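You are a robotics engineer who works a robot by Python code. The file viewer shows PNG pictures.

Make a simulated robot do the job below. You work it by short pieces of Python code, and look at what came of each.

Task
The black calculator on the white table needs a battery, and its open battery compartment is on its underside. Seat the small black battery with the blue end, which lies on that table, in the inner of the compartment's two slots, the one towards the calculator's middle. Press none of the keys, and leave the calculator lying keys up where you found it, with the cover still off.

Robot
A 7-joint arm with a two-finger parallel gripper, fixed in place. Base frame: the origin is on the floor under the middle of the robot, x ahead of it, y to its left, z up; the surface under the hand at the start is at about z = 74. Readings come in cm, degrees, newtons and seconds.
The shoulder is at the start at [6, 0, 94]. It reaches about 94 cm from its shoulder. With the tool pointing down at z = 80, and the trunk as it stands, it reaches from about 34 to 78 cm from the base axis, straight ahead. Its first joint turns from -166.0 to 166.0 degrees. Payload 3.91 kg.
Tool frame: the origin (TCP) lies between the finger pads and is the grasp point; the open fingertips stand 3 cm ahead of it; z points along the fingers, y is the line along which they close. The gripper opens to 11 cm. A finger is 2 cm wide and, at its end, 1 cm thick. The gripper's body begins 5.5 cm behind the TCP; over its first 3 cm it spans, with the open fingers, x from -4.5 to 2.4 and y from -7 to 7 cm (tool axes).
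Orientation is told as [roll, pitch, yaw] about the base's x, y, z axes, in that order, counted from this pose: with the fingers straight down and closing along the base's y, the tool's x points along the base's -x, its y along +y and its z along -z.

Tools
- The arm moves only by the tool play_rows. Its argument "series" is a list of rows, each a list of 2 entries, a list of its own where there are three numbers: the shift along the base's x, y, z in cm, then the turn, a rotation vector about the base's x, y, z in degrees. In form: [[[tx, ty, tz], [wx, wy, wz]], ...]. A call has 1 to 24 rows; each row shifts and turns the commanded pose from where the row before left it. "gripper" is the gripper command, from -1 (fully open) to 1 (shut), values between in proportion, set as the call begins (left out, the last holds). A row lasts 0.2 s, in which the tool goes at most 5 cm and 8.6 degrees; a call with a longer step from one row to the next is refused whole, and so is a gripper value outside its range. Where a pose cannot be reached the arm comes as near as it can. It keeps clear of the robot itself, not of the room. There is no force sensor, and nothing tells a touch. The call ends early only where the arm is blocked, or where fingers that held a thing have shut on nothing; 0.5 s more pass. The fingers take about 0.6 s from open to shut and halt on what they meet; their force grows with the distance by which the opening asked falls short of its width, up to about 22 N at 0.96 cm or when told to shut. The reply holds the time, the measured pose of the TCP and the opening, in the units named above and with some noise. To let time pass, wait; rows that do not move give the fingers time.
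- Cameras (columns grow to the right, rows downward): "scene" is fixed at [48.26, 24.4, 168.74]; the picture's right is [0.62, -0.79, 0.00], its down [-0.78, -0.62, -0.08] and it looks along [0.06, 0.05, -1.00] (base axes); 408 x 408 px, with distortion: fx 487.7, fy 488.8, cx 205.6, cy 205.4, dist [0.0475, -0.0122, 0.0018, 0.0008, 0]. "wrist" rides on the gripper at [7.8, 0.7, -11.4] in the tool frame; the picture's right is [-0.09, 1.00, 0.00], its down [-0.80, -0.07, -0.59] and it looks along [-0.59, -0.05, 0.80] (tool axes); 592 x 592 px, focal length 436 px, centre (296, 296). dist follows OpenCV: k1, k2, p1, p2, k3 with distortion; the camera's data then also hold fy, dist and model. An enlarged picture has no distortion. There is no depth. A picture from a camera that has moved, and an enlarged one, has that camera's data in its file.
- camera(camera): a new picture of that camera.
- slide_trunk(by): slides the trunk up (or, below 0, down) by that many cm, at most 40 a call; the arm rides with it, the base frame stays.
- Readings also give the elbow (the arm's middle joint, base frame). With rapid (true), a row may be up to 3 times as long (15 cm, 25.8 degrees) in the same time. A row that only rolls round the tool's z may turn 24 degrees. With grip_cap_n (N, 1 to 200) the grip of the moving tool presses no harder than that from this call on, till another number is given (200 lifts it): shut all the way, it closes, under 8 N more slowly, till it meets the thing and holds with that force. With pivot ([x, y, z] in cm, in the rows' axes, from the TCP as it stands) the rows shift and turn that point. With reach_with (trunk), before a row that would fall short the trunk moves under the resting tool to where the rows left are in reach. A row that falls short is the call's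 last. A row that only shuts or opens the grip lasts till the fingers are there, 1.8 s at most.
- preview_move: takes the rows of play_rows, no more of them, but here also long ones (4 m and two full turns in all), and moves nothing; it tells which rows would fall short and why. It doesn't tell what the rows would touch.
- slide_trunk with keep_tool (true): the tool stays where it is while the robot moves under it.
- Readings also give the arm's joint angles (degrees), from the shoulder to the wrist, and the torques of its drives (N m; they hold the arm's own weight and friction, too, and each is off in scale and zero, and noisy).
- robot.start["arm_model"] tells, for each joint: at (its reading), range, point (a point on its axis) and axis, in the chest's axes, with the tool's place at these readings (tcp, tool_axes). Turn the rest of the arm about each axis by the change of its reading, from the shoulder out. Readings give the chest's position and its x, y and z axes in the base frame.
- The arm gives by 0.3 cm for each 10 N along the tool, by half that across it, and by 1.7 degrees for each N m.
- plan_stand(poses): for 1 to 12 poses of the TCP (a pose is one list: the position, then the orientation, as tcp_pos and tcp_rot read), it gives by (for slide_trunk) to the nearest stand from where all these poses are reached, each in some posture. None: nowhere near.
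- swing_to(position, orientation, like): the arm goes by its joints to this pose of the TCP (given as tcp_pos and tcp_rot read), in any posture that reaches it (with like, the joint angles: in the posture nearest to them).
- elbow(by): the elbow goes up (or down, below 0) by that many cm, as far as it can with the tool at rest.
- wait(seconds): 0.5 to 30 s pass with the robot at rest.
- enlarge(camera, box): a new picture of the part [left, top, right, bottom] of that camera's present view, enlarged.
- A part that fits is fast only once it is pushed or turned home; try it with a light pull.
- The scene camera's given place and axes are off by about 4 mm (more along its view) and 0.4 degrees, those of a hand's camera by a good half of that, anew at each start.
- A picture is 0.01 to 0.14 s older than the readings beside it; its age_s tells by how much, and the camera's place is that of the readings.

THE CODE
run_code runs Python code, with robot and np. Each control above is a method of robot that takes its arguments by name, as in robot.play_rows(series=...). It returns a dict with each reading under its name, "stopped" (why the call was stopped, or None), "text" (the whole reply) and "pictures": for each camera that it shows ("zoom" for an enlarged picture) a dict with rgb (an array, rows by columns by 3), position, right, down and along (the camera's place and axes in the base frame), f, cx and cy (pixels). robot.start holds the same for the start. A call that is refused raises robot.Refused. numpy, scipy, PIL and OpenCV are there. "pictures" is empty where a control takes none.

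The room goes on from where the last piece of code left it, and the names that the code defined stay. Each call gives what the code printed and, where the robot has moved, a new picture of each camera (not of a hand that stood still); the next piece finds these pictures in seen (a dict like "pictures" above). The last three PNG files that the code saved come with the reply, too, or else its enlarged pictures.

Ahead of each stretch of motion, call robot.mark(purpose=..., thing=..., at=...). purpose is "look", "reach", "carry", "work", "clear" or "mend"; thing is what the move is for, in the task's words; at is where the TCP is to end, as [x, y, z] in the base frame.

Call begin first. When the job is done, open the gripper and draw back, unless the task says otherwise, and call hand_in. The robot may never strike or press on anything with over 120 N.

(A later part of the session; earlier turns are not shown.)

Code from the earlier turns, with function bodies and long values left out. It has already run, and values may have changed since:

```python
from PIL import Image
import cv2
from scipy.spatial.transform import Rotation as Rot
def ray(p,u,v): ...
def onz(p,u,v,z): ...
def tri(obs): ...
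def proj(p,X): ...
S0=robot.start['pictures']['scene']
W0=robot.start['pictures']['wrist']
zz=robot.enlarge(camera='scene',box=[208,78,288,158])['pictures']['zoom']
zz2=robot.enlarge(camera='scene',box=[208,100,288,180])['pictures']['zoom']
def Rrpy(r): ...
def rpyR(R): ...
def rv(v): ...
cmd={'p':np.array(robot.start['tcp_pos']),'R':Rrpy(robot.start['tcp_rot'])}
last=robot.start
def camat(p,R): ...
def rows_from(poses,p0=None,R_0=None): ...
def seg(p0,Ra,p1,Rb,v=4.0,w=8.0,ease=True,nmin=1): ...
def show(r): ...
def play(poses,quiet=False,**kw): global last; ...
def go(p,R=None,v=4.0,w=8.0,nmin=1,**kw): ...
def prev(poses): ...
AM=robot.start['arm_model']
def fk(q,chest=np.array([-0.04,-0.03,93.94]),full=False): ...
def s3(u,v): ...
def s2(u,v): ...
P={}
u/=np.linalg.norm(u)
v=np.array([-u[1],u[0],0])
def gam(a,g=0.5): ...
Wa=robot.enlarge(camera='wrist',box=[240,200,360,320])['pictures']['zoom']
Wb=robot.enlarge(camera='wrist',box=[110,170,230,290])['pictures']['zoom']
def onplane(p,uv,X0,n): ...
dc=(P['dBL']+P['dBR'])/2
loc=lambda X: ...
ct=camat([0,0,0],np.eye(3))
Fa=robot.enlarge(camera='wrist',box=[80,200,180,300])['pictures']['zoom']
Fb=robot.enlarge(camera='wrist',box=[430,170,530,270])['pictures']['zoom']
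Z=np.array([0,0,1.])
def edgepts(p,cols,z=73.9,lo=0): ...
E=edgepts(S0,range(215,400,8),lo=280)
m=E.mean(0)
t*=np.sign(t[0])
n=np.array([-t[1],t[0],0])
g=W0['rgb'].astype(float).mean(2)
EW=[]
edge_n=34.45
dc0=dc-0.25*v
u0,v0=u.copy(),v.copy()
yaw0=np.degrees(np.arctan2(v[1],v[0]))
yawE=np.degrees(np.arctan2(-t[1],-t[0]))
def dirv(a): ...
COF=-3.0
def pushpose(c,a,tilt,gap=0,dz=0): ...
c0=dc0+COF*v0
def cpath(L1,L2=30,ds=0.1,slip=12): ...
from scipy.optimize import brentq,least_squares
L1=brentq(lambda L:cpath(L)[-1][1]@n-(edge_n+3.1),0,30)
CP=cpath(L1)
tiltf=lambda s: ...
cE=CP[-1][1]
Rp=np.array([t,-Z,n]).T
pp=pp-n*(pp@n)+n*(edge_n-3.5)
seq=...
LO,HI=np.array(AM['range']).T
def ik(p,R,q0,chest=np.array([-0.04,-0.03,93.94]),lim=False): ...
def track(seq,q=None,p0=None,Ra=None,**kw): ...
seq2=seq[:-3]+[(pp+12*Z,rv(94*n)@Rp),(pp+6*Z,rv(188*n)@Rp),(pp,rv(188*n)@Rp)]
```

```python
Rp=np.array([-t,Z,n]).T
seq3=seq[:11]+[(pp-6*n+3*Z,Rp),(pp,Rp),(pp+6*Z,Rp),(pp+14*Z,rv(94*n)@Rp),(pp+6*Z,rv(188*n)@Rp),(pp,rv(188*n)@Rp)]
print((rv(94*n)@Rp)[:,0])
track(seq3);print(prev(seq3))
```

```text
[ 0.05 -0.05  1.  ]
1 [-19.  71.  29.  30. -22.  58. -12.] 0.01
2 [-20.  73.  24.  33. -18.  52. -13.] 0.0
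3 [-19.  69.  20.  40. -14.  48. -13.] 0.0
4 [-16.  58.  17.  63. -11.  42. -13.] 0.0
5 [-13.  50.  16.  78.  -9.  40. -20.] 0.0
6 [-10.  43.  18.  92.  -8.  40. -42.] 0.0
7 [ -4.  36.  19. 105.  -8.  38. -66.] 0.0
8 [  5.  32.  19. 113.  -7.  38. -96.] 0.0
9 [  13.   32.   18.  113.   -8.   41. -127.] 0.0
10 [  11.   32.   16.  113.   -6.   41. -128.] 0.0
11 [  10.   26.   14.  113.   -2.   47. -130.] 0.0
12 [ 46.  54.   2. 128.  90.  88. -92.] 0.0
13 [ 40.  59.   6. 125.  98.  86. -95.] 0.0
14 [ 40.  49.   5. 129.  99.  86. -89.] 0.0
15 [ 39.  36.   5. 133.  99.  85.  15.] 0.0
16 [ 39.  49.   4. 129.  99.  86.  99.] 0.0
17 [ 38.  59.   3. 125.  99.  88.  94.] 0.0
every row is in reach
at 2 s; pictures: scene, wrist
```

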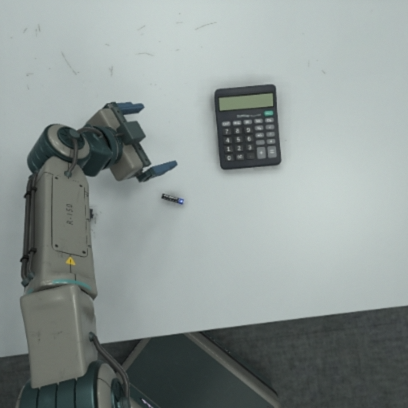

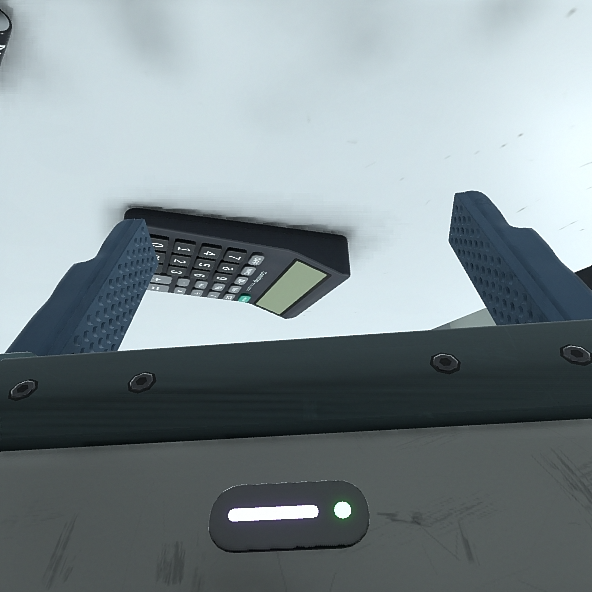

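```python
def path(wps,v=4.3,w=7.8,sm=1.6):
    """flowing path through waypoints (p,R[,v]); corners rounded over about sm rows"""
    p0,Ra=cmd['p'],cmd['R'];K=20;Ps=[p0];Qs=[Ra]
    for wp in wps:
        p1,Rb=np.array(wp[0],float),wp[1];vv=wp[2] if len(wp)>2 else v
        for a,A in seg(p0,Ra,p1,Rb,vv/K,w/K,ease=False): Ps.append(a);Qs.append(A)
        p0,Ra=p1,Rb
    Ps=np.array(Ps);q=Rot.from_matrix(np.array(Qs)).as_quat()
    for i in range(1,len(q)):
        if q[i]@q[i-1]<0:q[i]*=-1
    X=np.c_[Ps,q];m=max(1,int(sm*K));X=np.r_[[X[0]]*m,X,[X[-1]]*m]
    X=np.array([np.convolve(X[:,j],np.ones(m)/m,'valid') for j in range(7)]).T
    N=int(np.ceil((len(X)-1)/K));idx=np.round(np.linspace(0,len(X)-1,N+1)[1:]).astype(int)
    return [(X[i,:3],Rot.from_quat(X[i,3:]).as_matrix()) for i in idx]
G=lambda w:float(1-2*w/11)
a=pushpose(c0,yaw0,25,1.2,6);b=pushpose(c0,yaw0,25,1.0,0.2)
robot.mark(purpose='reach',thing='calculator',at=list(b[0]))
r=play(path([a,(b[0],b[1],2.0)]),gripper=G(7.5))
Zs=robot.enlarge(camera='scene',box=[180,50,320,190])['pictures']['zoom']
```

```text
t 5.7 pos [76.86, 37.6, 78.48] rot [-0.1, -24.9, 42.9] w 7.48 stop None
  q [-16.5, 74.5, 37.0, 33.6, -32.9, 53.4, -7.8] tau [-0.79, -28.94, 3.91, -7.71, -0.07, -0.56, 0.02]  cmd-meas [ 0.15 -0.09  0.06]
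at 6 s; pictures: scene, wrist, 024_zoom.png
```

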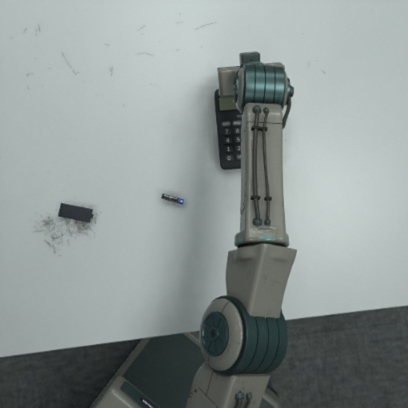

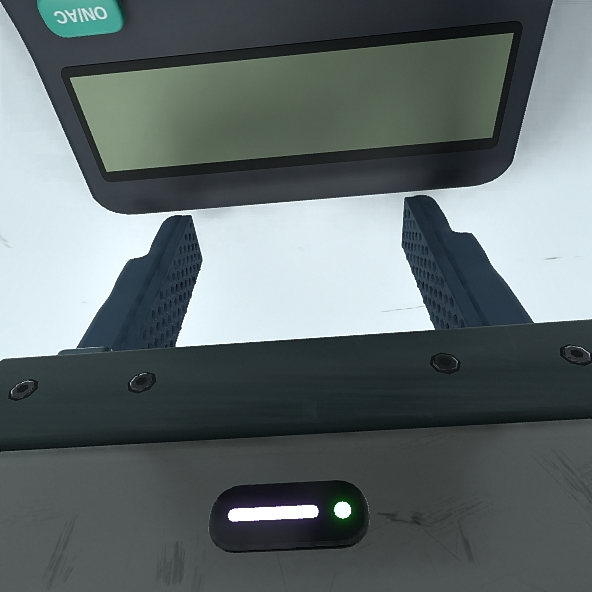

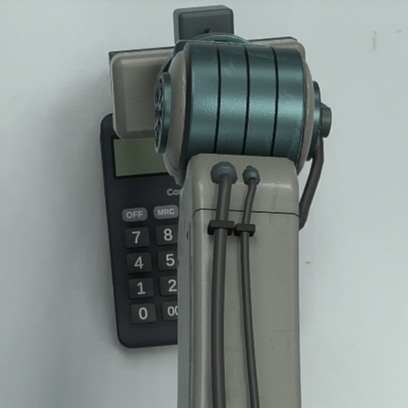

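```python
def dispcorners(p):
    a=cv2.GaussianBlur(p['rgb'],(3,3),0).astype(int)
    m=((a[...,1]-a[...,2]>10)&(a[...,0]>=a[...,2]-2)&(a[...,1]>55)).astype(np.uint8)
    cs,_=cv2.findContours(m,cv2.RETR_EXTERNAL,cv2.CHAIN_APPROX_NONE);c=max(cs,key=cv2.contourArea)
    ap=cv2.approxPolyDP(c,0.02*cv2.arcLength(c,True),True)[:,0].astype(float);c=c[:,0].astype(float)
    assert len(ap)==4,ap
    L=[]
    for i in range(4):
        A,B=ap[i],ap[(i+1)%4];d=(B-A)/np.linalg.norm(B-A);s=(c-A)@d/np.linalg.norm(B-A);e=np.abs((c-A)@[-d[1],d[0]])
        q=c[(s>.1)&(s<.9)&(e<4)];mm=q.mean(0);nn=np.linalg.svd(q-mm)[2][1];L.append((nn,nn@mm))
    return np.array([np.linalg.solve([L[i-1][0],L[i][0]],[L[i-1][1],L[i][1]]) for i in range(4)])
def calcpose(p,aguess):
    cs=dispcorners(p);X=np.array([onz(p,*c,76.5) for c in cs]);vv=dirv(aguess);uu=dirv(aguess-90)
    o=np.argsort(X@vv);B=sorted(o[:2],key=lambda i:X[i]@uu);T=sorted(o[2:],key=lambda i:X[i]@uu)
    obs=cs[B+T];M=np.array([[-5.14,0,2.2],[5.14,0,2.2],[-5.14,2.22,3.04],[5.14,2.22,3.04]])
    def f(x):
        return np.concatenate([proj(p,x[:3]+dirv(x[3]-90)*m[0]+dirv(x[3])*m[1]+Z*m[2])-ob for m,ob in zip(M,obs)])
    s=least_squares(f,np.r_[X[B].mean(0)[:2],73.9,aguess]);return s.x,np.abs(s.fun).max()
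W2=seen['wrist'];T2=(np.array(last['tcp_pos']),Rrpy(last['tcp_rot']))
x0,e=calcpose(W2,43);print(x0,e,dc0)
assert np.linalg.norm(x0[:2]-dc0[:2])<0.6
wp=[pushpose(c,a,tiltf(s)) for s,c,a in CP[:281:10]]
robot.mark(purpose='work',thing='calculator',at=list(wp[-1][0]))
r=play(path([(wp[0][0],wp[0][1],0.7)]+wp[1:],v=1.8))
x,e=calcpose(robot.camera(camera='wrist')['pictures']['wrist'],CP[280][2]);c=x[:3]+COF*dirv(x[3]);print(c,x[3],e,CP[280],c@n-edge_n)
```

```text
[72.69 33.93 73.7  42.77] 1.532527395342754 [73.04 33.81 73.9 ]
t 10.4 pos [53.41, 18.03, 78.11] rot [0.1, -5.8, 92.2] w 7.48 stop None
  q [18.1, 46.8, 51.0, 105.3, -41.5, 46.9, -40.1] tau [-0.94, -18.5, 6.35, -5.81, 0.06, -0.04, 0.01]  cmd-meas [ 0.03  0.06 -0.01]
[54.58 10.06 73.91] 92.18774804621926 0.4199066758480967 (28.0, array([53.74, 10.3 , 73.9 ]), np.float64(92.26557557020074)) 11.042952888924901
at 10 s; pictures: scene, wrist
```

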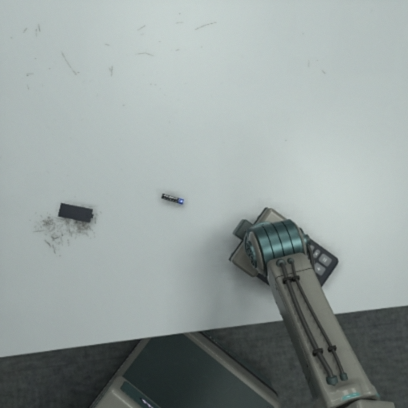

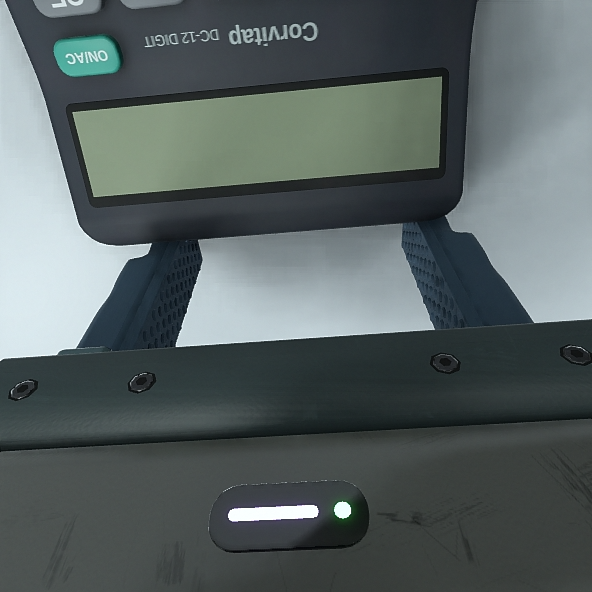

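```python
W3=seen['wrist'];T3=(np.array(last['tcp_pos']),Rrpy(last['tcp_rot']))
def arc(c,a0,a1,L1,L2,slip,ds=0.05):
    c=c.copy();out=[(0,c.copy(),a0)];N=int(round((L1+L2)/ds));ds=(L1+L2)/N
    for i in range(1,N+1):
        s=i*ds;a=a0+(a1-a0)*np.clip((s-L1)/L2,0,1);c=c-dirv(a-slip)*ds;out.append((s,c.copy(),a))
    return out
cN=c.copy();aN=CP[280][2]
L1=brentq(lambda L:arc(cN,aN,yawE,L,15,1)[-1][1]@n-(edge_n+2.9),0,10);A2=arc(cN,aN,yawE,L1,15,1);print(L1,A2[-1],A2[-1][1]@t)
pS,RS=cmd['p'].copy(),cmd['R'].copy()
wp=[(cc+rv(Z*(a-aN))@(pS-cN),rv(Z*(a-aN))@RS) for s,cc,a in A2[20::20]+[A2[-1]]]
robot.mark(purpose='work',thing='calculator',at=list(wp[-1][0]))
r=play(path(wp,v=1.3,sm=2.5))
W4=robot.camera(camera='wrist')['pictures']['wrist'];T4=(np.array(last['tcp_pos']),Rrpy(last['tcp_rot']))
x,e=calcpose(W4,yawE);c=x[:3]+COF*dirv(x[3]);print(c,x[3],e,c@n-edge_n,c@t)
```

```text
3.6458284903812253 (18.645828490381227, array([60.37, -7.08, 73.91]), np.float64(135.39779090132208)) 47.94852376519862
t 14.5 pos [54.12, -1.9, 77.99] rot [0.0, -6.1, 135.4] w 7.48 stop None
  q [46.8, 53.2, 61.6, 106.1, -49.1, 58.8, -99.6] tau [-0.28, -19.05, 7.48, -4.41, -0.05, -0.16, 0.03]  cmd-meas [-0.08 -0.1   0.11]
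[60.61 -6.99 73.85] 135.40004782996917 0.6520983703752279 3.1326707233311453 48.05801933943616
at 15 s; pictures: scene, wrist
```

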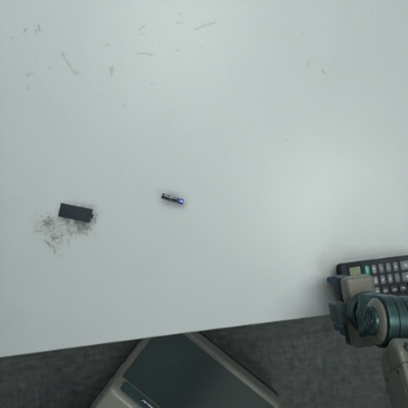

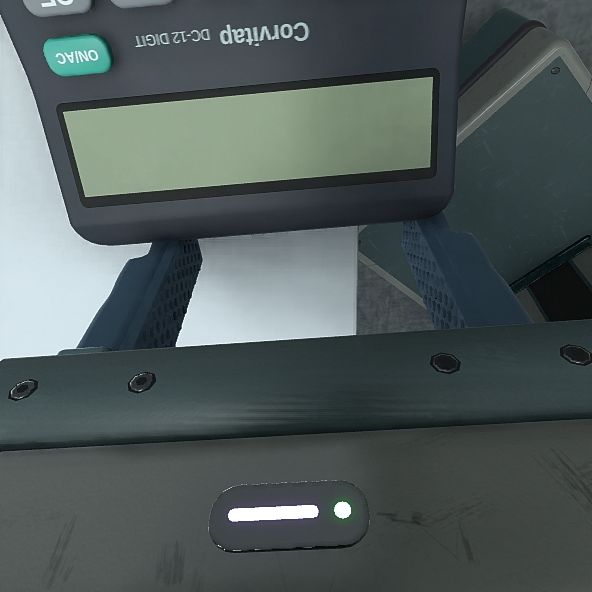

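```python
print([onz(W4,*uv,73.85)@n for uv in [(357.5,230),(356,330)]], [ (onz(W4,*uv,z)-x[:3])@n for uv,z in [((458,100),76.3),((37,100),76.0)]])
xE=x.copy()
def box(x0,x1,y0,y1,z0,z1,k=4): return np.array(np.meshgrid(np.linspace(x0,x1,k),np.linspace(y0,y1,k),np.linspace(z0,z1,k))).reshape(3,-1).T
def handpts(w): return np.r_[box(-1,1,w/2,w/2+1.2,-5.5,3),box(-1,1,-w/2-1.2,-w/2,-5.5,3),box(-4.5,2.4,-7,7,-8.5,-5.5),box(-5,5,-7.5,7.5,-14,-8.5),box(-5.5,5.5,-5.5,5.5,-26,-14),box(5,10.5,-4.5,5.5,-14,-9)]
def boxdist(X,lo,hi): return np.linalg.norm(np.maximum(0,np.maximum(np.array(lo)-X,X-np.array(hi))),axis=1).min()
TN=np.array([t,n,Z])
def W(a,b,z): return a*t+b*n+z*Z
def clear(poses,w,cb):
    o=[]
    for p,R in poses:
        X=(handpts(w)@R.T+p)@TN.T;o.append((boxdist(X,[-99,edge_n,66],[199,199,73.9]),boxdist(X,*cb)))
    print(np.array(o).T.round(1))
dt,dn=xE[:3]@t,xE[:3]@n;print(dt,dn)
cb=([dt-3.9,dn-5.9,73.9],[dt+11.4,dn+5.9,77.3])
pre=W(dt+0.25,edge_n-9.5,75.2)
p_,R_=cmd['p'],cmd['R'];rr=Rot.from_matrix(Rp@R_.T).as_rotvec(degrees=True)
pa=path([(p_-1.5*t+2*Z,R_,2.5),(W(dt-5,edge_n-6,82),rv(rr*0.45)@R_),(pre,Rp)])
clear(pa,7.5,cb);print(len(pa),prev(pa));track([pa[-1]])
```

```text
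[np.float64(34.13729502709069), np.float64(34.162456020429154)] [np.float64(-5.8618950515427946), np.float64(5.730758028606178)]
45.05801934176362 37.58255255082356
[[1.6 2.8 3.2 3.3 3.3 3.4 3.4 3.5 3.5 3.5 3.7 4.1 4.2 4.  3.8 3.7 3.6 3.6 3.9 4.3 4.8 5.2 5.6 6.  6.4 6.5]
 [1.  1.8 1.8 1.4 1.2 0.9 0.7 0.5 0.3 0.2 0.2 0.2 0.  0.  0.  0.  0.2 0.7 1.1 1.5 2.1 2.5 3.1 3.7 4.1 4.1]]
Traceback (most recent call last):
  File "code13", line 19, in <module>
    clear(pa,7.5,cb);print(len(pa),prev(pa));track([pa[-1]])
                                   ~~~~^^^^
  File "code3", line 43, in prev
    return robot.preview_move(series=rows_from(poses))['text']
           ~~~~~~~~~~~~~~~~~~^^^^^^^^^^^^^^^^^^^^^^^^^
Refused: the rows must be a list of 1 to 24 entries
at 15 s; pictures: none, as the robot has not moved
```

```python
edge_n=34.15
def prev(poses):
    k=int(np.ceil(len(poses)/23));return robot.preview_move(series=rows_from(poses[k-1::k]+[poses[-1]]))['text']
def clear(poses,w,cb,pr=True):
    o=[]
    for p,R in poses:
        X=(handpts(w)@R.T+p)@TN.T;o.append((boxdist(X,[-99,edge_n,66],[199,199,73.9]),boxdist(X,*cb)))
    if pr: print(np.array(o).T.round(1))
    return np.array(o)
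pre=W(dt+0.25,edge_n-8.5,75.2)
pa=path([(p_-1.5*t+3*Z,R_,3),(W(dt-5,edge_n-9,85),rv(rr*0.35)@R_),(W(dt-1.5,edge_n-11,78),rv(rr*0.75)@R_),(pre,Rp)],w=8.5,sm=1.3)
o=clear(pa,7.5,cb);txt=prev(pa);print(len(pa),txt)
if o[2:].min()>1.5 and 'every row' in txt:
    robot.mark(purpose='reach',thing='calculator',at=list(pre));r=play(pa)
```

```text
[[2.  3.9 4.6 5.  5.4 5.7 6.2 7.  8.1 8.3 7.8 7.5 7.1 6.8 6.6 6.6 6.8 7.  6.8 6.5 6.2 5.9 5.6 5.5]
 [1.  1.9 2.  2.  2.2 2.4 2.7 3.1 3.9 4.1 3.7 3.4 3.  3.1 3.4 3.8 4.3 4.5 4.4 4.2 3.9 3.8 3.7 3.5]]
24 every row is in reach
t 19.8 pos [50.37, -13.62, 74.97] rot [90.0, 0.5, -44.5] w 7.48 stop None
  q [91.6, 86.9, 56.3, 115.6, 44.1, 36.3, -62.0] tau [-0.46, -18.14, 9.53, 1.34, 0.32, 0.89, 0.05]  cmd-meas [-0.1   0.07  0.23]
at 20 s; pictures: scene, wrist
```

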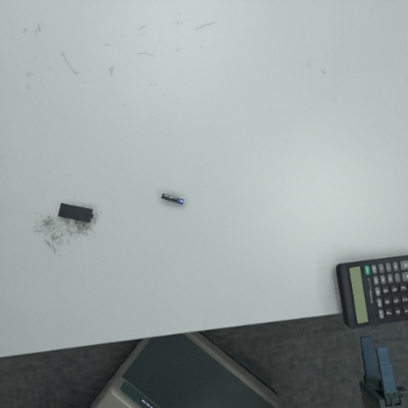

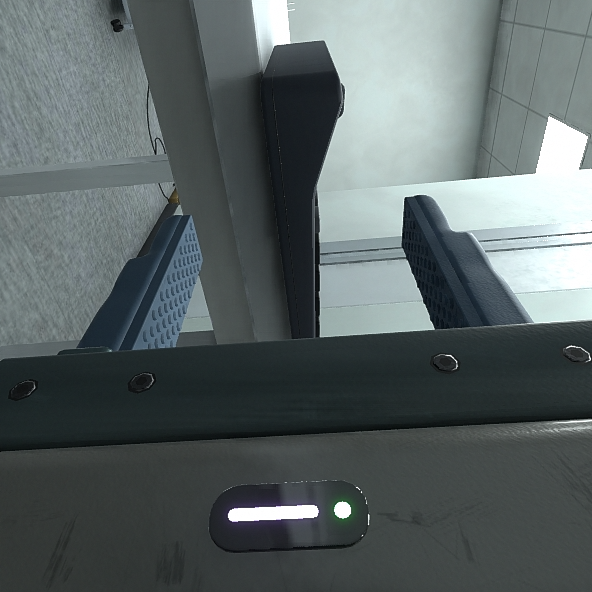

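```python
W5=seen['wrist'];T5=(np.array(last['tcp_pos']),Rrpy(last['tcp_rot']));print(last['elbow'],np.array(last['elbow'])@TN.T,last['chest position'])
A=robot.enlarge(camera='wrist',box=[200,30,400,230])['pictures']['zoom']
B=robot.enlarge(camera='scene',box=[300,275,408,383])['pictures']['zoom']
def draw(p,pts,name,g=0.6,k=2,lines=()):
    im=np.array(Image.fromarray(gam(p['rgb'],g)).resize((p['rgb'].shape[1]*k,p['rgb'].shape[0]*k),Image.BICUBIC))
    f=lambda X:tuple(int(round((c+.5)*k-.5)) for c in proj(p,X))
    for X in pts: cv2.circle(im,f(X),3,(255,0,0),-1)
    for X,Y in lines: cv2.line(im,f(X),f(Y),(255,200,0),1)
    Image.fromarray(im).save(name)
nl=dn-5.88
draw(A,[W(dt-vv,nl,z) for vv,z in [(-1.25,75.7),(0.75,76.39),(-1.25,74),(0.75,74),(2.9,74),(2.9,77.2)]]+[W(dt,edge_n,73.9),W(dt-6,edge_n,73.9)],'a.png')
draw(B,[W(dt+2.25,dn-4.16,76),W(dt,dn-5.14,76.1)]+[T5[0]+T5[1]@[sx,sy*3.74,3] for sx in(-1,1) for sy in(-1,1)],'b.png',k=3)
```

```text
[7.94, -38.13, 94.42] [ 32.43 -21.57  94.42] [0.04, 0.05, 94.18]
at 20 s; pictures: a.png, b.png
```

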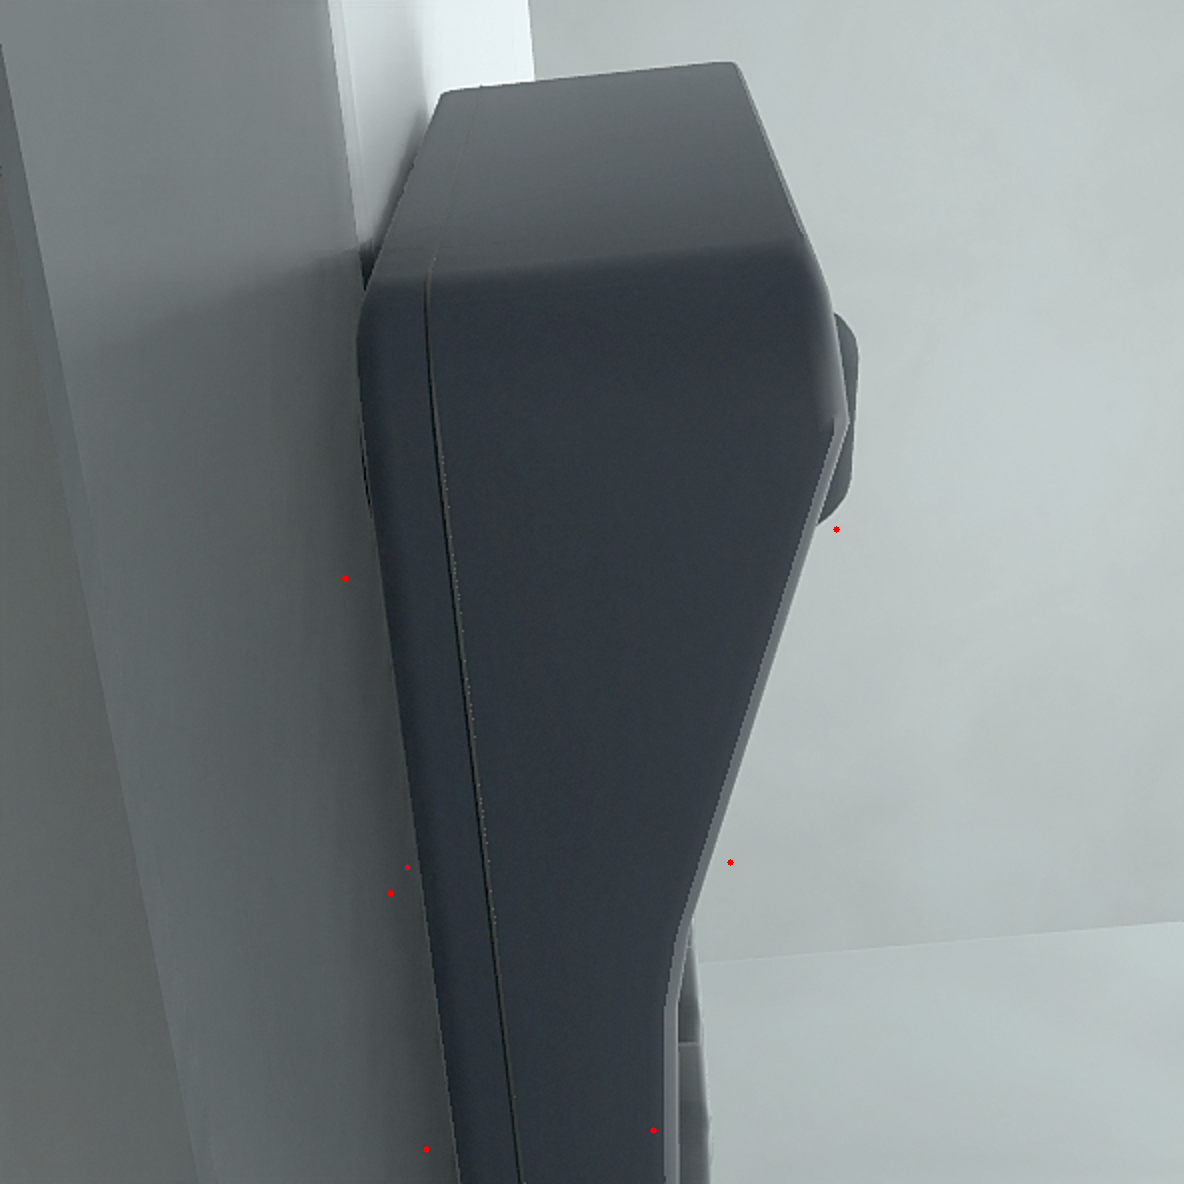

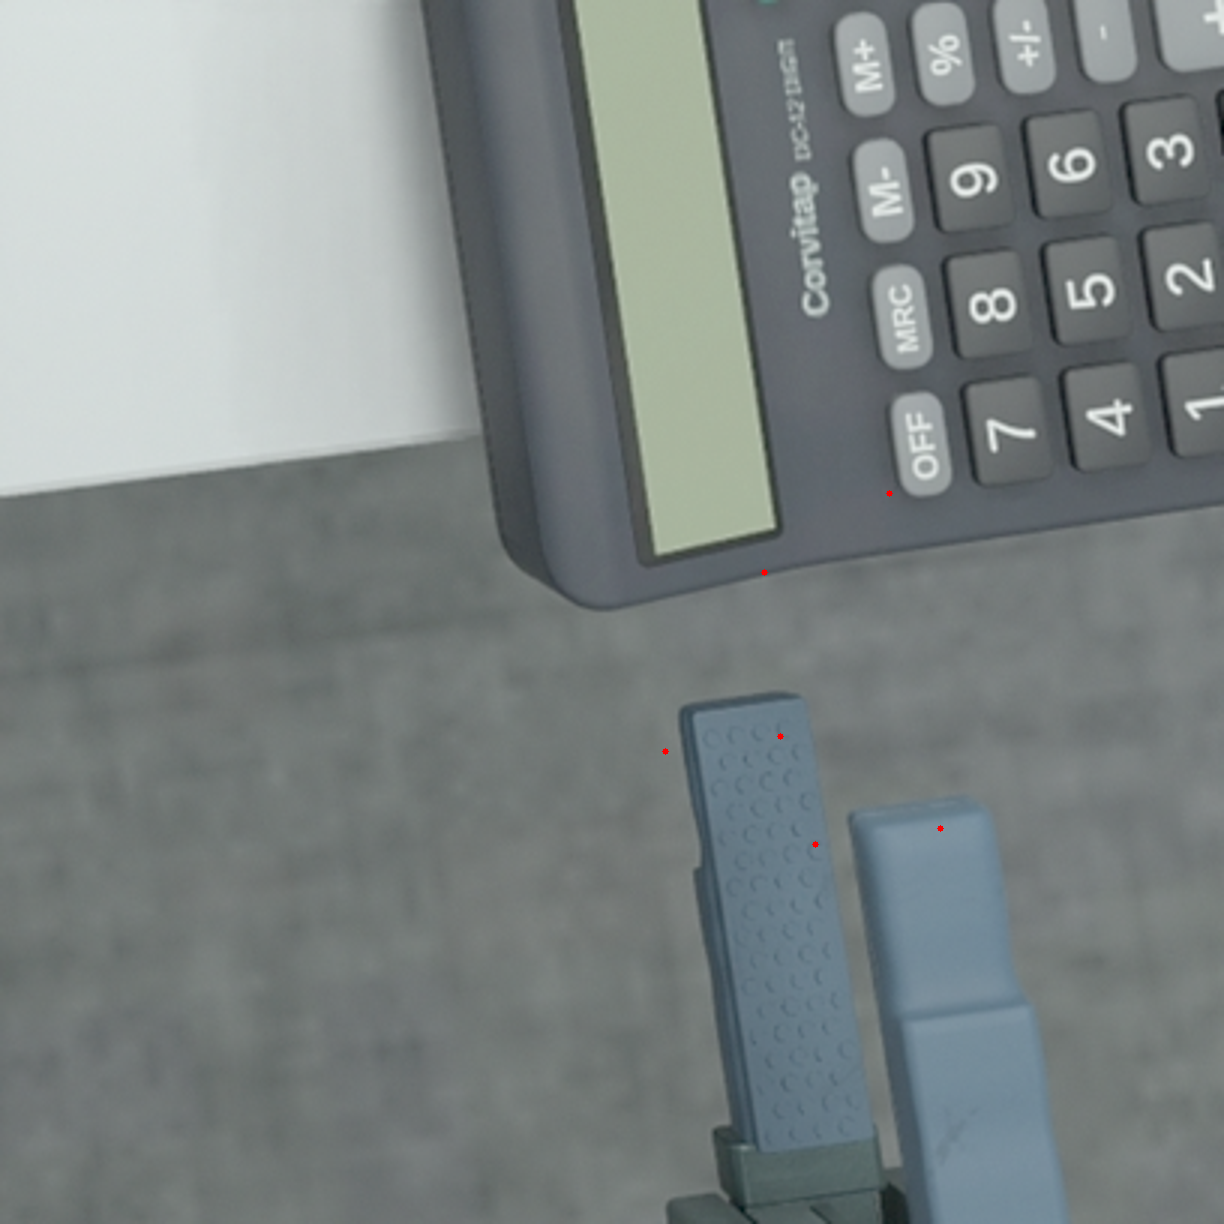

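```python
tipS=(onz(B,*s3(692,713),T5[0][2]-3.74)+onz(B,*s3(806,698),T5[0][2]-3.74))/2
tipT=T5[0]+T5[1]@[0,-3.74,3];offE=tipT-tipS;print('off',offE@TN.T)
eS=(onz(B,*s3(440,440),74.0)+offE)@TN.T;dS=(onz(B,*s3(776,527),76.15)+offE)@TN.T;oS=(onz(B,*s3(897,445),76.0)+offE)@TN.T;lS=(onz(B,*s3(850,556),75.6)+offE)@TN.T
print(eS,dS,oS,lS)
for uv in [(424,890),(846,425),(715,830),(680,1000),(340,100)]: print(uv,onplane(A,s2(*uv),n*(lS[1] if uv[0]>350 else eS[1]),n)@TN.T)
pg=W(dS[0]+0.2,eS[1]-0.4-3,75.3);print(pg@TN.T)
assert abs(eS[1]-34.2)<0.3
robot.mark(purpose='reach',thing='calculator',at=list(pg))
r=go(pg,Rp,v=1.8)
B2=robot.enlarge(camera='scene',box=[300,265,408,373])['pictures']['zoom']
draw(B2,[],'b.png',k=3)
```

```text
off [-0.55 -0.57  0.  ]
[40.09 34.26 74.  ] [44.8  32.56 76.15] [47.01 33.6  76.  ] [46.11 31.84 75.6 ]
(424, 890) [44.36 31.84 74.23]
(846, 425) [41.56 31.84 77.29]
(715, 830) [44.12 31.84 76.3 ]
(680, 1000) [45.36 31.84 75.97]
(340, 100) [39.73 34.26 74.14]
[45.   30.86 75.3 ]
t 20.9 pos [53.78, -9.69, 75.22] rot [90.1, 0.4, -44.5] w 7.48 stop None
  q [86.9, 91.0, 60.2, 115.5, 47.1, 29.2, -64.7] tau [-0.08, -17.24, 10.21, 1.66, 0.25, 0.88, -0.04]  cmd-meas [-0.07  0.06  0.08]
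at 21 s; pictures: scene, wrist, b.png
```

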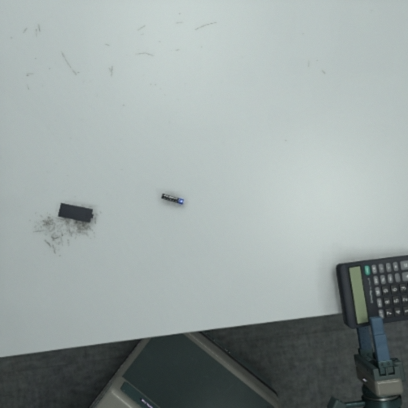

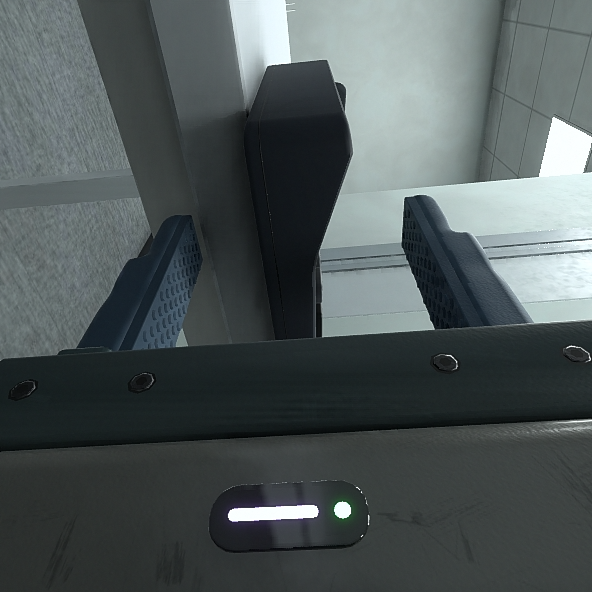

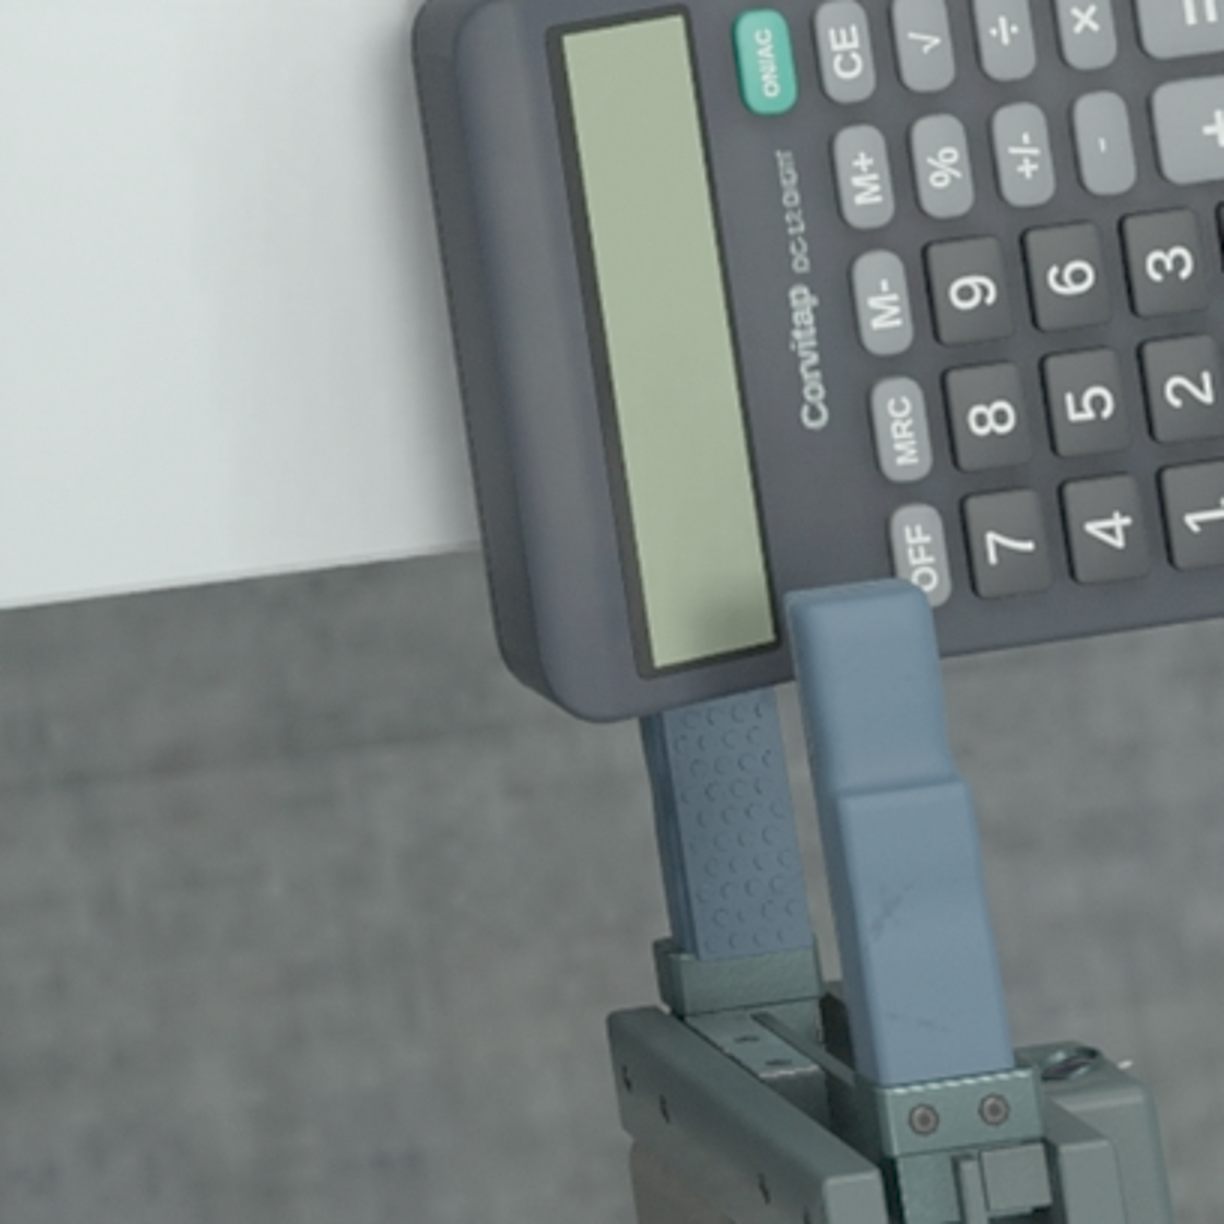

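```python
W6=seen['wrist'];T6=(np.array(last['tcp_pos']),Rrpy(last['tcp_rot']))
hold=lambda k=1:[(cmd['p'].copy(),cmd['R'])]*k
robot.mark(purpose='reach',thing='calculator',at=list(pg))
r=play(hold(1),gripper=1,grip_cap_n=22)
B2=robot.enlarge(camera='scene',box=[300,245,408,353])['pictures']['zoom'];draw(B2,[],'b.png',k=3)
A=robot.enlarge(camera='wrist',box=[150,50,450,350])['pictures']['zoom'];draw(A,[],'a.png')
```

```text
t 21.7 pos [53.77, -9.71, 75.19] rot [90.0, 0.1, -44.5] w 2.2 stop None
  q [87.0, 91.0, 60.2, 115.5, 47.0, 29.1, -64.8] tau [-0.67, -18.19, 10.33, 1.63, 0.17, 1.17, -0.02]  cmd-meas [-0.06  0.08  0.11]
at 22 s; pictures: scene, wrist, b.png, a.png
```

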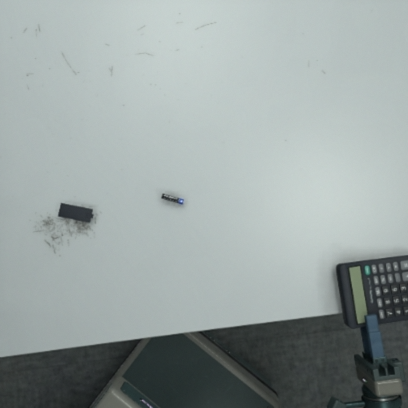

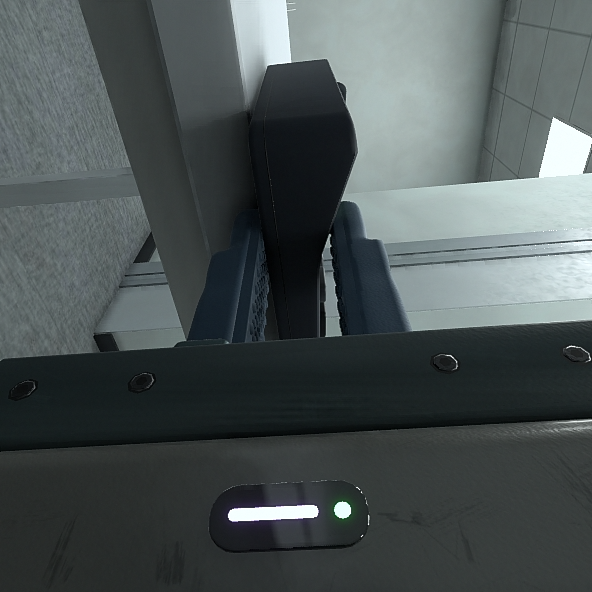

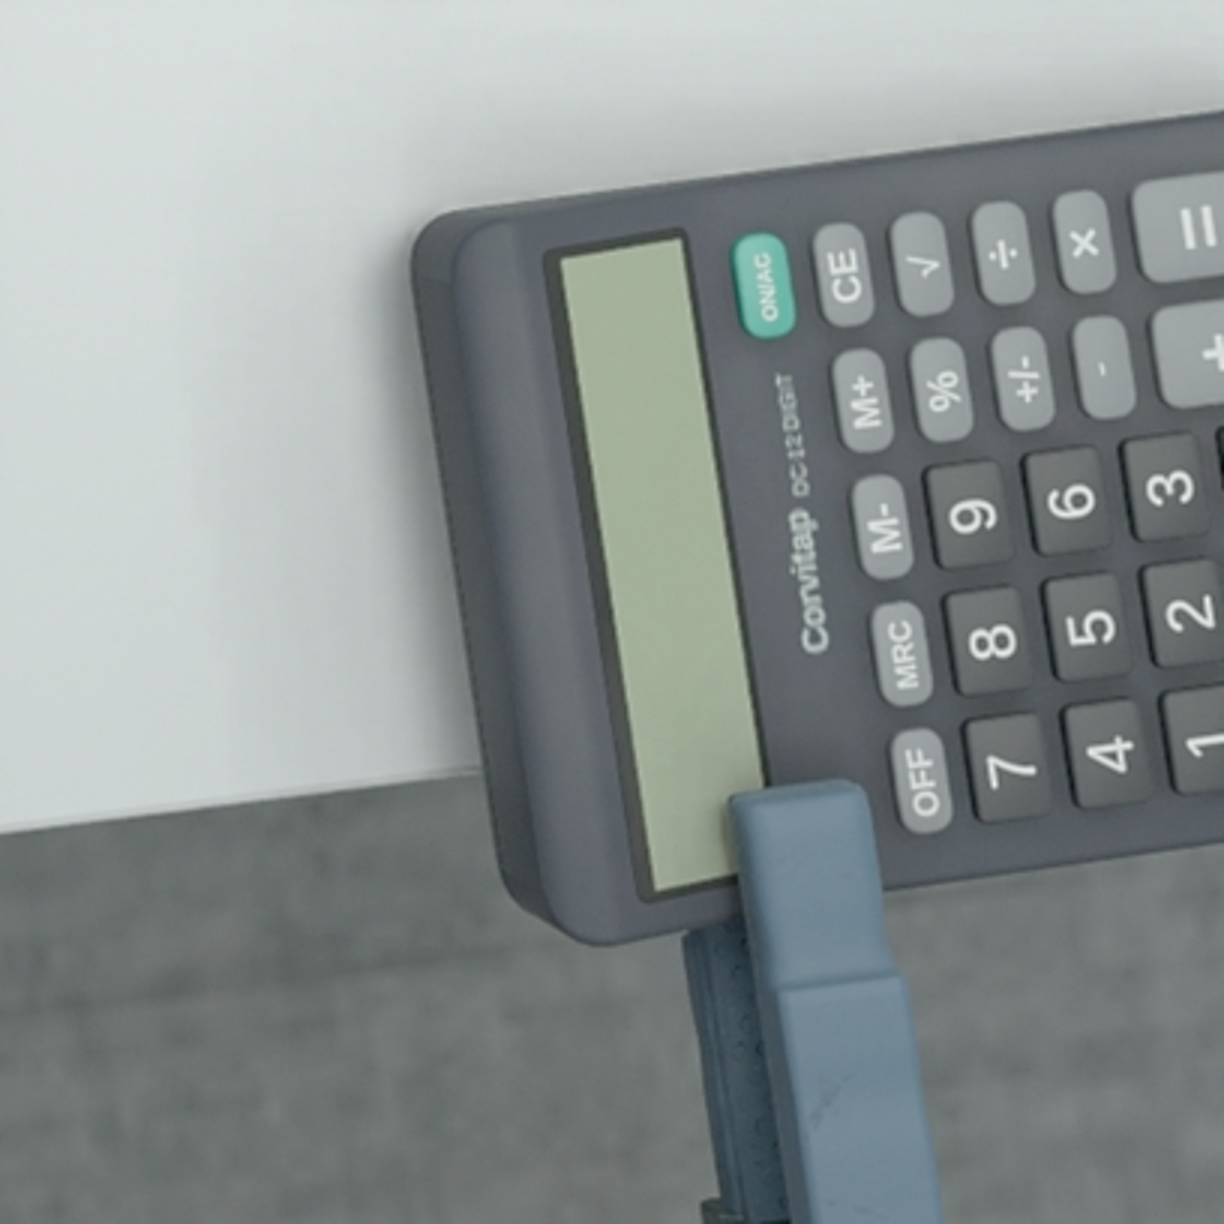

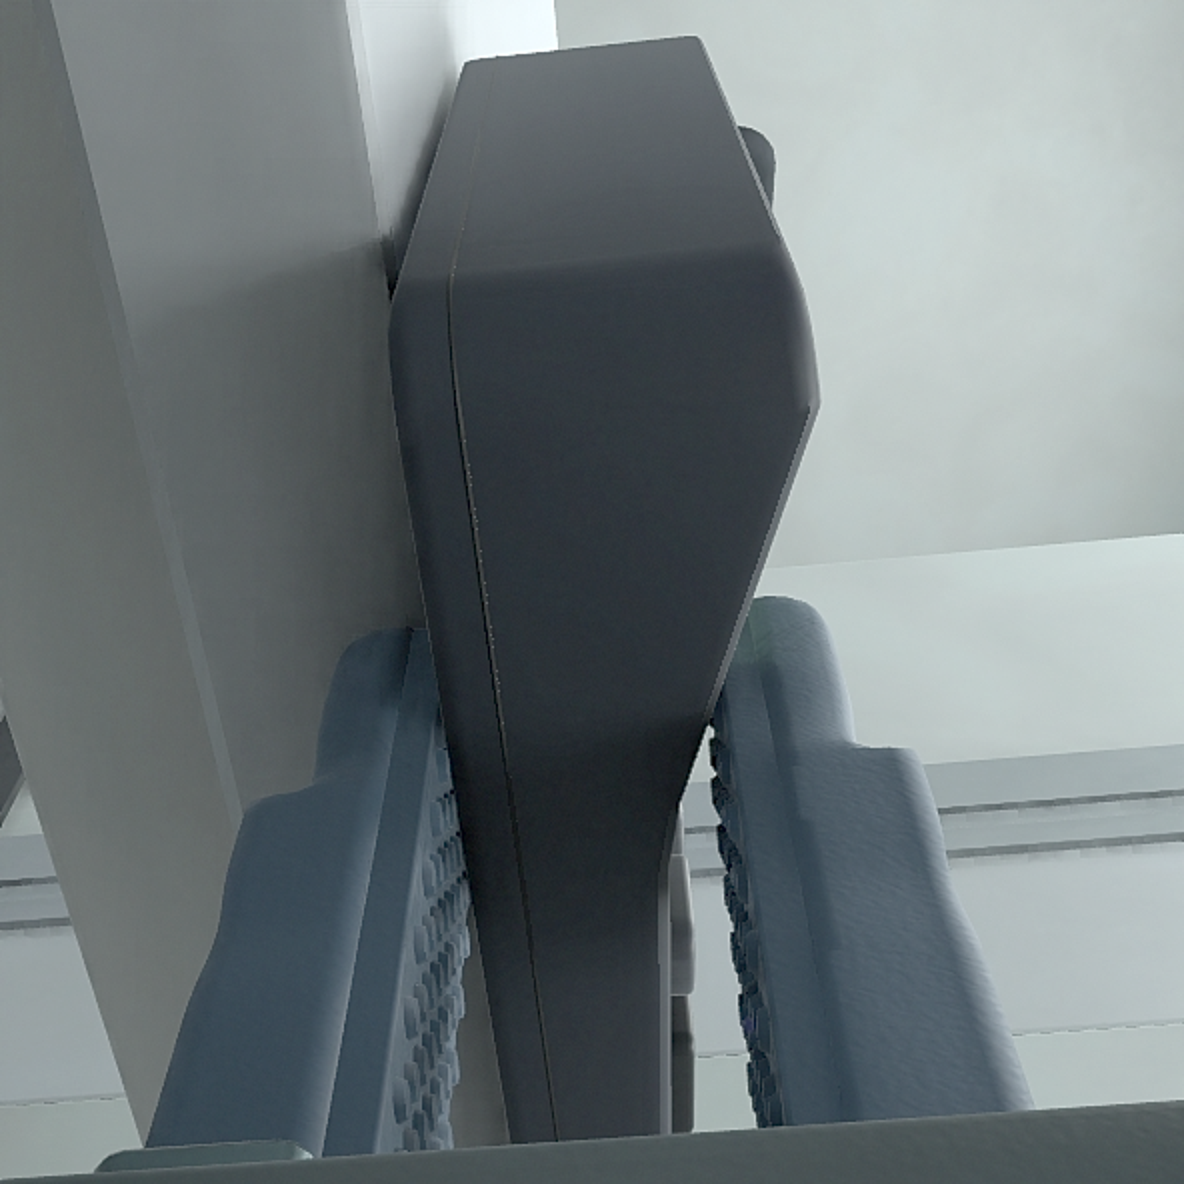

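```python
A_g=A
robot.mark(purpose='carry',thing='calculator',at=list(pg+4*Z+1*n))
r=play(path([(pg+2*Z,Rp,1.2),(pg+4*Z+0.5*n,Rp,1.8)]))
A=robot.enlarge(camera='wrist',box=[150,50,450,350])['pictures']['zoom'];draw(A,[],'a.png')
```

```text
t 23.2 pos [54.22, -9.48, 79.21] rot [89.8, 0.0, -44.5] w 2.21 stop None
  q [87.6, 87.5, 64.0, 118.2, 49.2, 27.0, -62.6] tau [-0.18, -17.97, 11.4, 1.11, 0.22, 1.37, 0.02]  cmd-meas [-0.16  0.21  0.09]
at 23 s; pictures: scene, wrist, a.png
```

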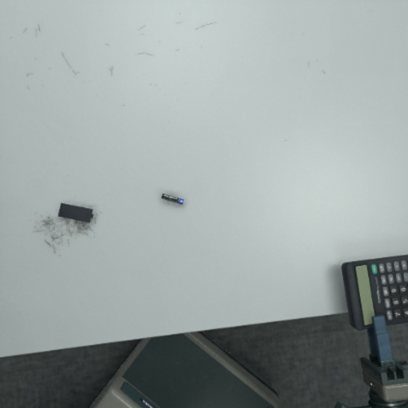

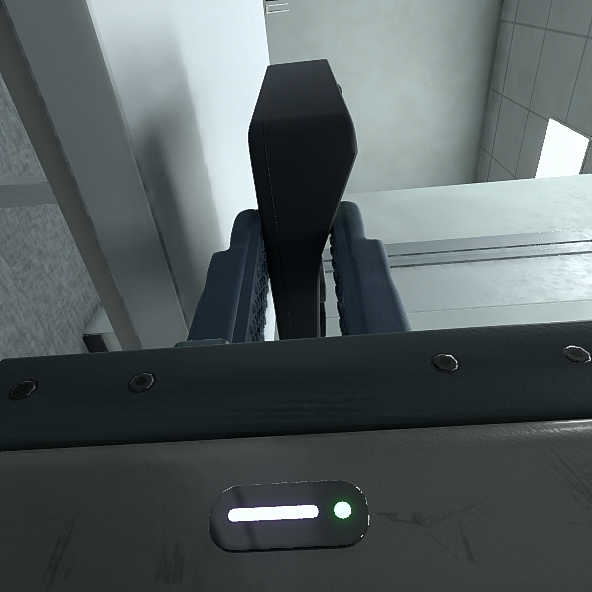

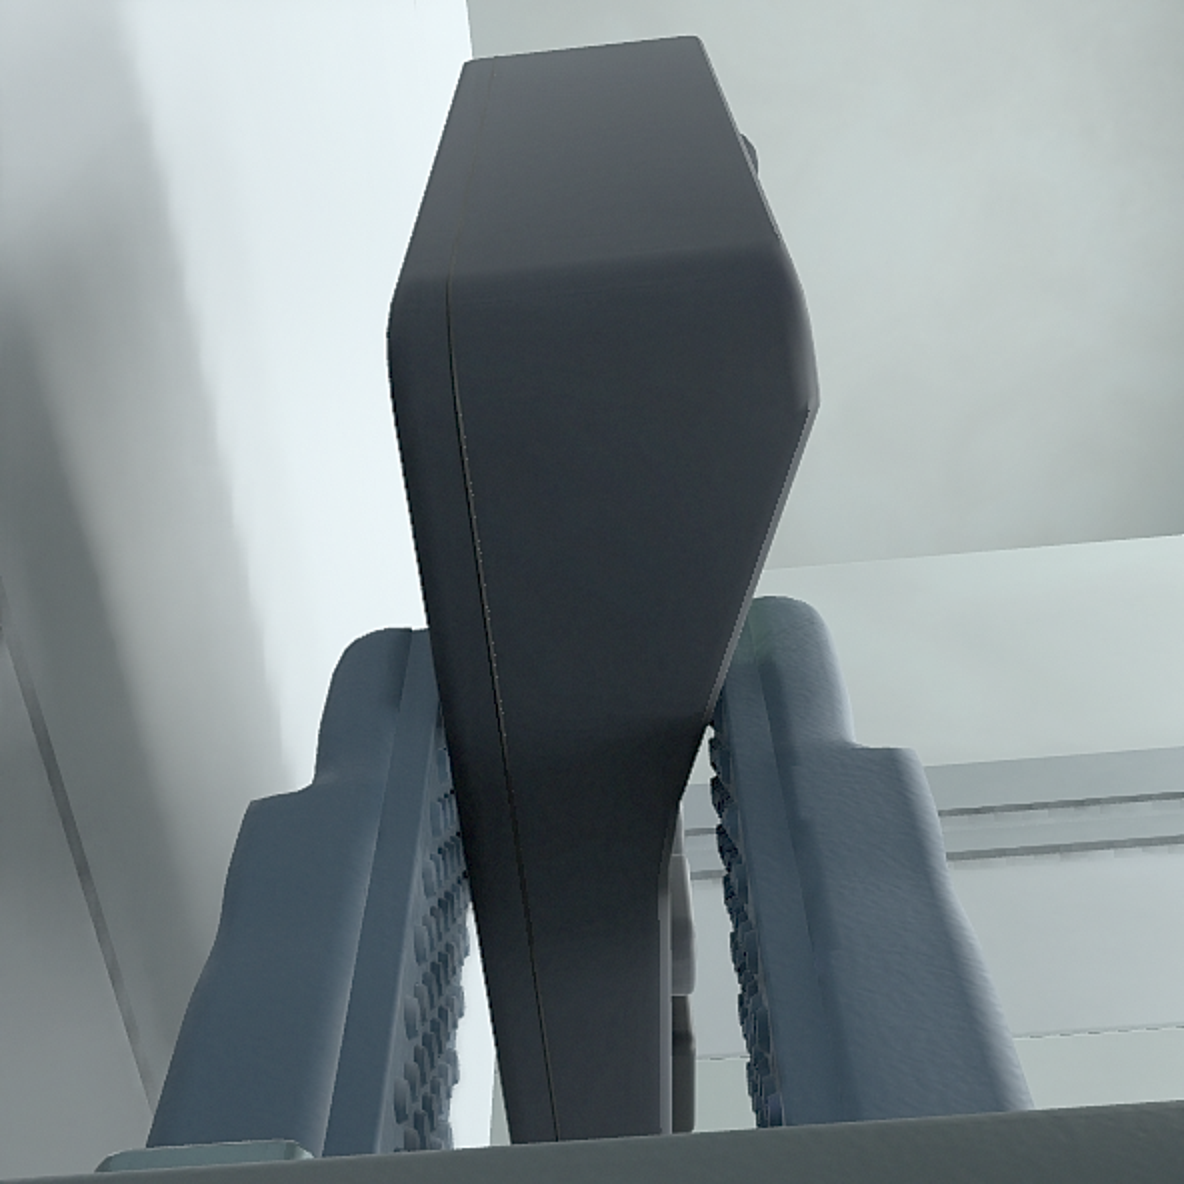

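```python
prof=np.array([[-11.4,0],[-11.4,1.1],[-9.9,1.5],[3.24,3.13],[3.95,3.1],[3.95,0]])
CT=np.array([[vv+0.2,h-1.1,zt] for vv,h in prof for zt in (0.98,12.75)])
def flip(th0,th1,pa,pb,peak=88.5,N=24):
    out=[];w=np.r_[.35,.75,np.ones(N-4),.75,.35];S=np.cumsum(w)/w.sum()
    for s in S:
        th=th0+(th1-th0)*s;p=pa+(pb-pa)*s;b=np.sin(np.pi*s)
        p=p+Z*(peak-p[2])*b+n*2.5*b;out.append((p,rv(th*n)@Rp))
    return out
TH=172.9;Rf=rv(TH*n)@Rp
print((CT@Rf.T)[::2,2])
pf=W(41,31.0,79.5)
fl=flip(0,TH,cmd['p'],pf)
print([round(float((CT@R.T+p)[:,2].min()-74.1),1) for p,R in fl]);txt=prev(fl);print(txt)
if 'every row' in txt:
    robot.mark(purpose='carry',thing='calculator',at=list(pf));r=play(fl)
    A=robot.enlarge(camera='wrist',box=[150,50,450,350])['pictures']['zoom'];draw(A,[],'a.png')
    c_=proj(S0,pf+7.5*n-3.5*t)
    B=robot.enlarge(camera='scene',box=[int(c_[0]-52),int(c_[1]-52),int(c_[0]+52),int(c_[1]+52)])['pictures']['zoom'];draw(B,[],'b.png',k=3)
```

```text
[-0.29 -1.38 -1.6  -1.59 -1.47  1.6 ]
[4.0, 3.9, 3.7, 3.5, 3.4, 3.3, 3.2, 3.1, 3.1, 3.1, 3.1, 3.2, 3.1, 3.1, 3.1, 3.1, 3.1, 3.2, 3.3, 3.4, 3.6, 3.8, 3.8, 3.8]
every row is in reach
t 28.4 pos [50.83, -6.72, 79.33] rot [-90.0, 7.0, 135.5] w 2.21 stop None
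  q [79.0, 70.7, 48.9, 126.1, 78.5, 44.2, 85.7] tau [-0.67, -17.3, 8.68, -0.28, -0.07, 1.47, 0.01]  cmd-meas [0.13 0.   0.17]
at 28 s; pictures: scene, wrist, a.png, b.png
```

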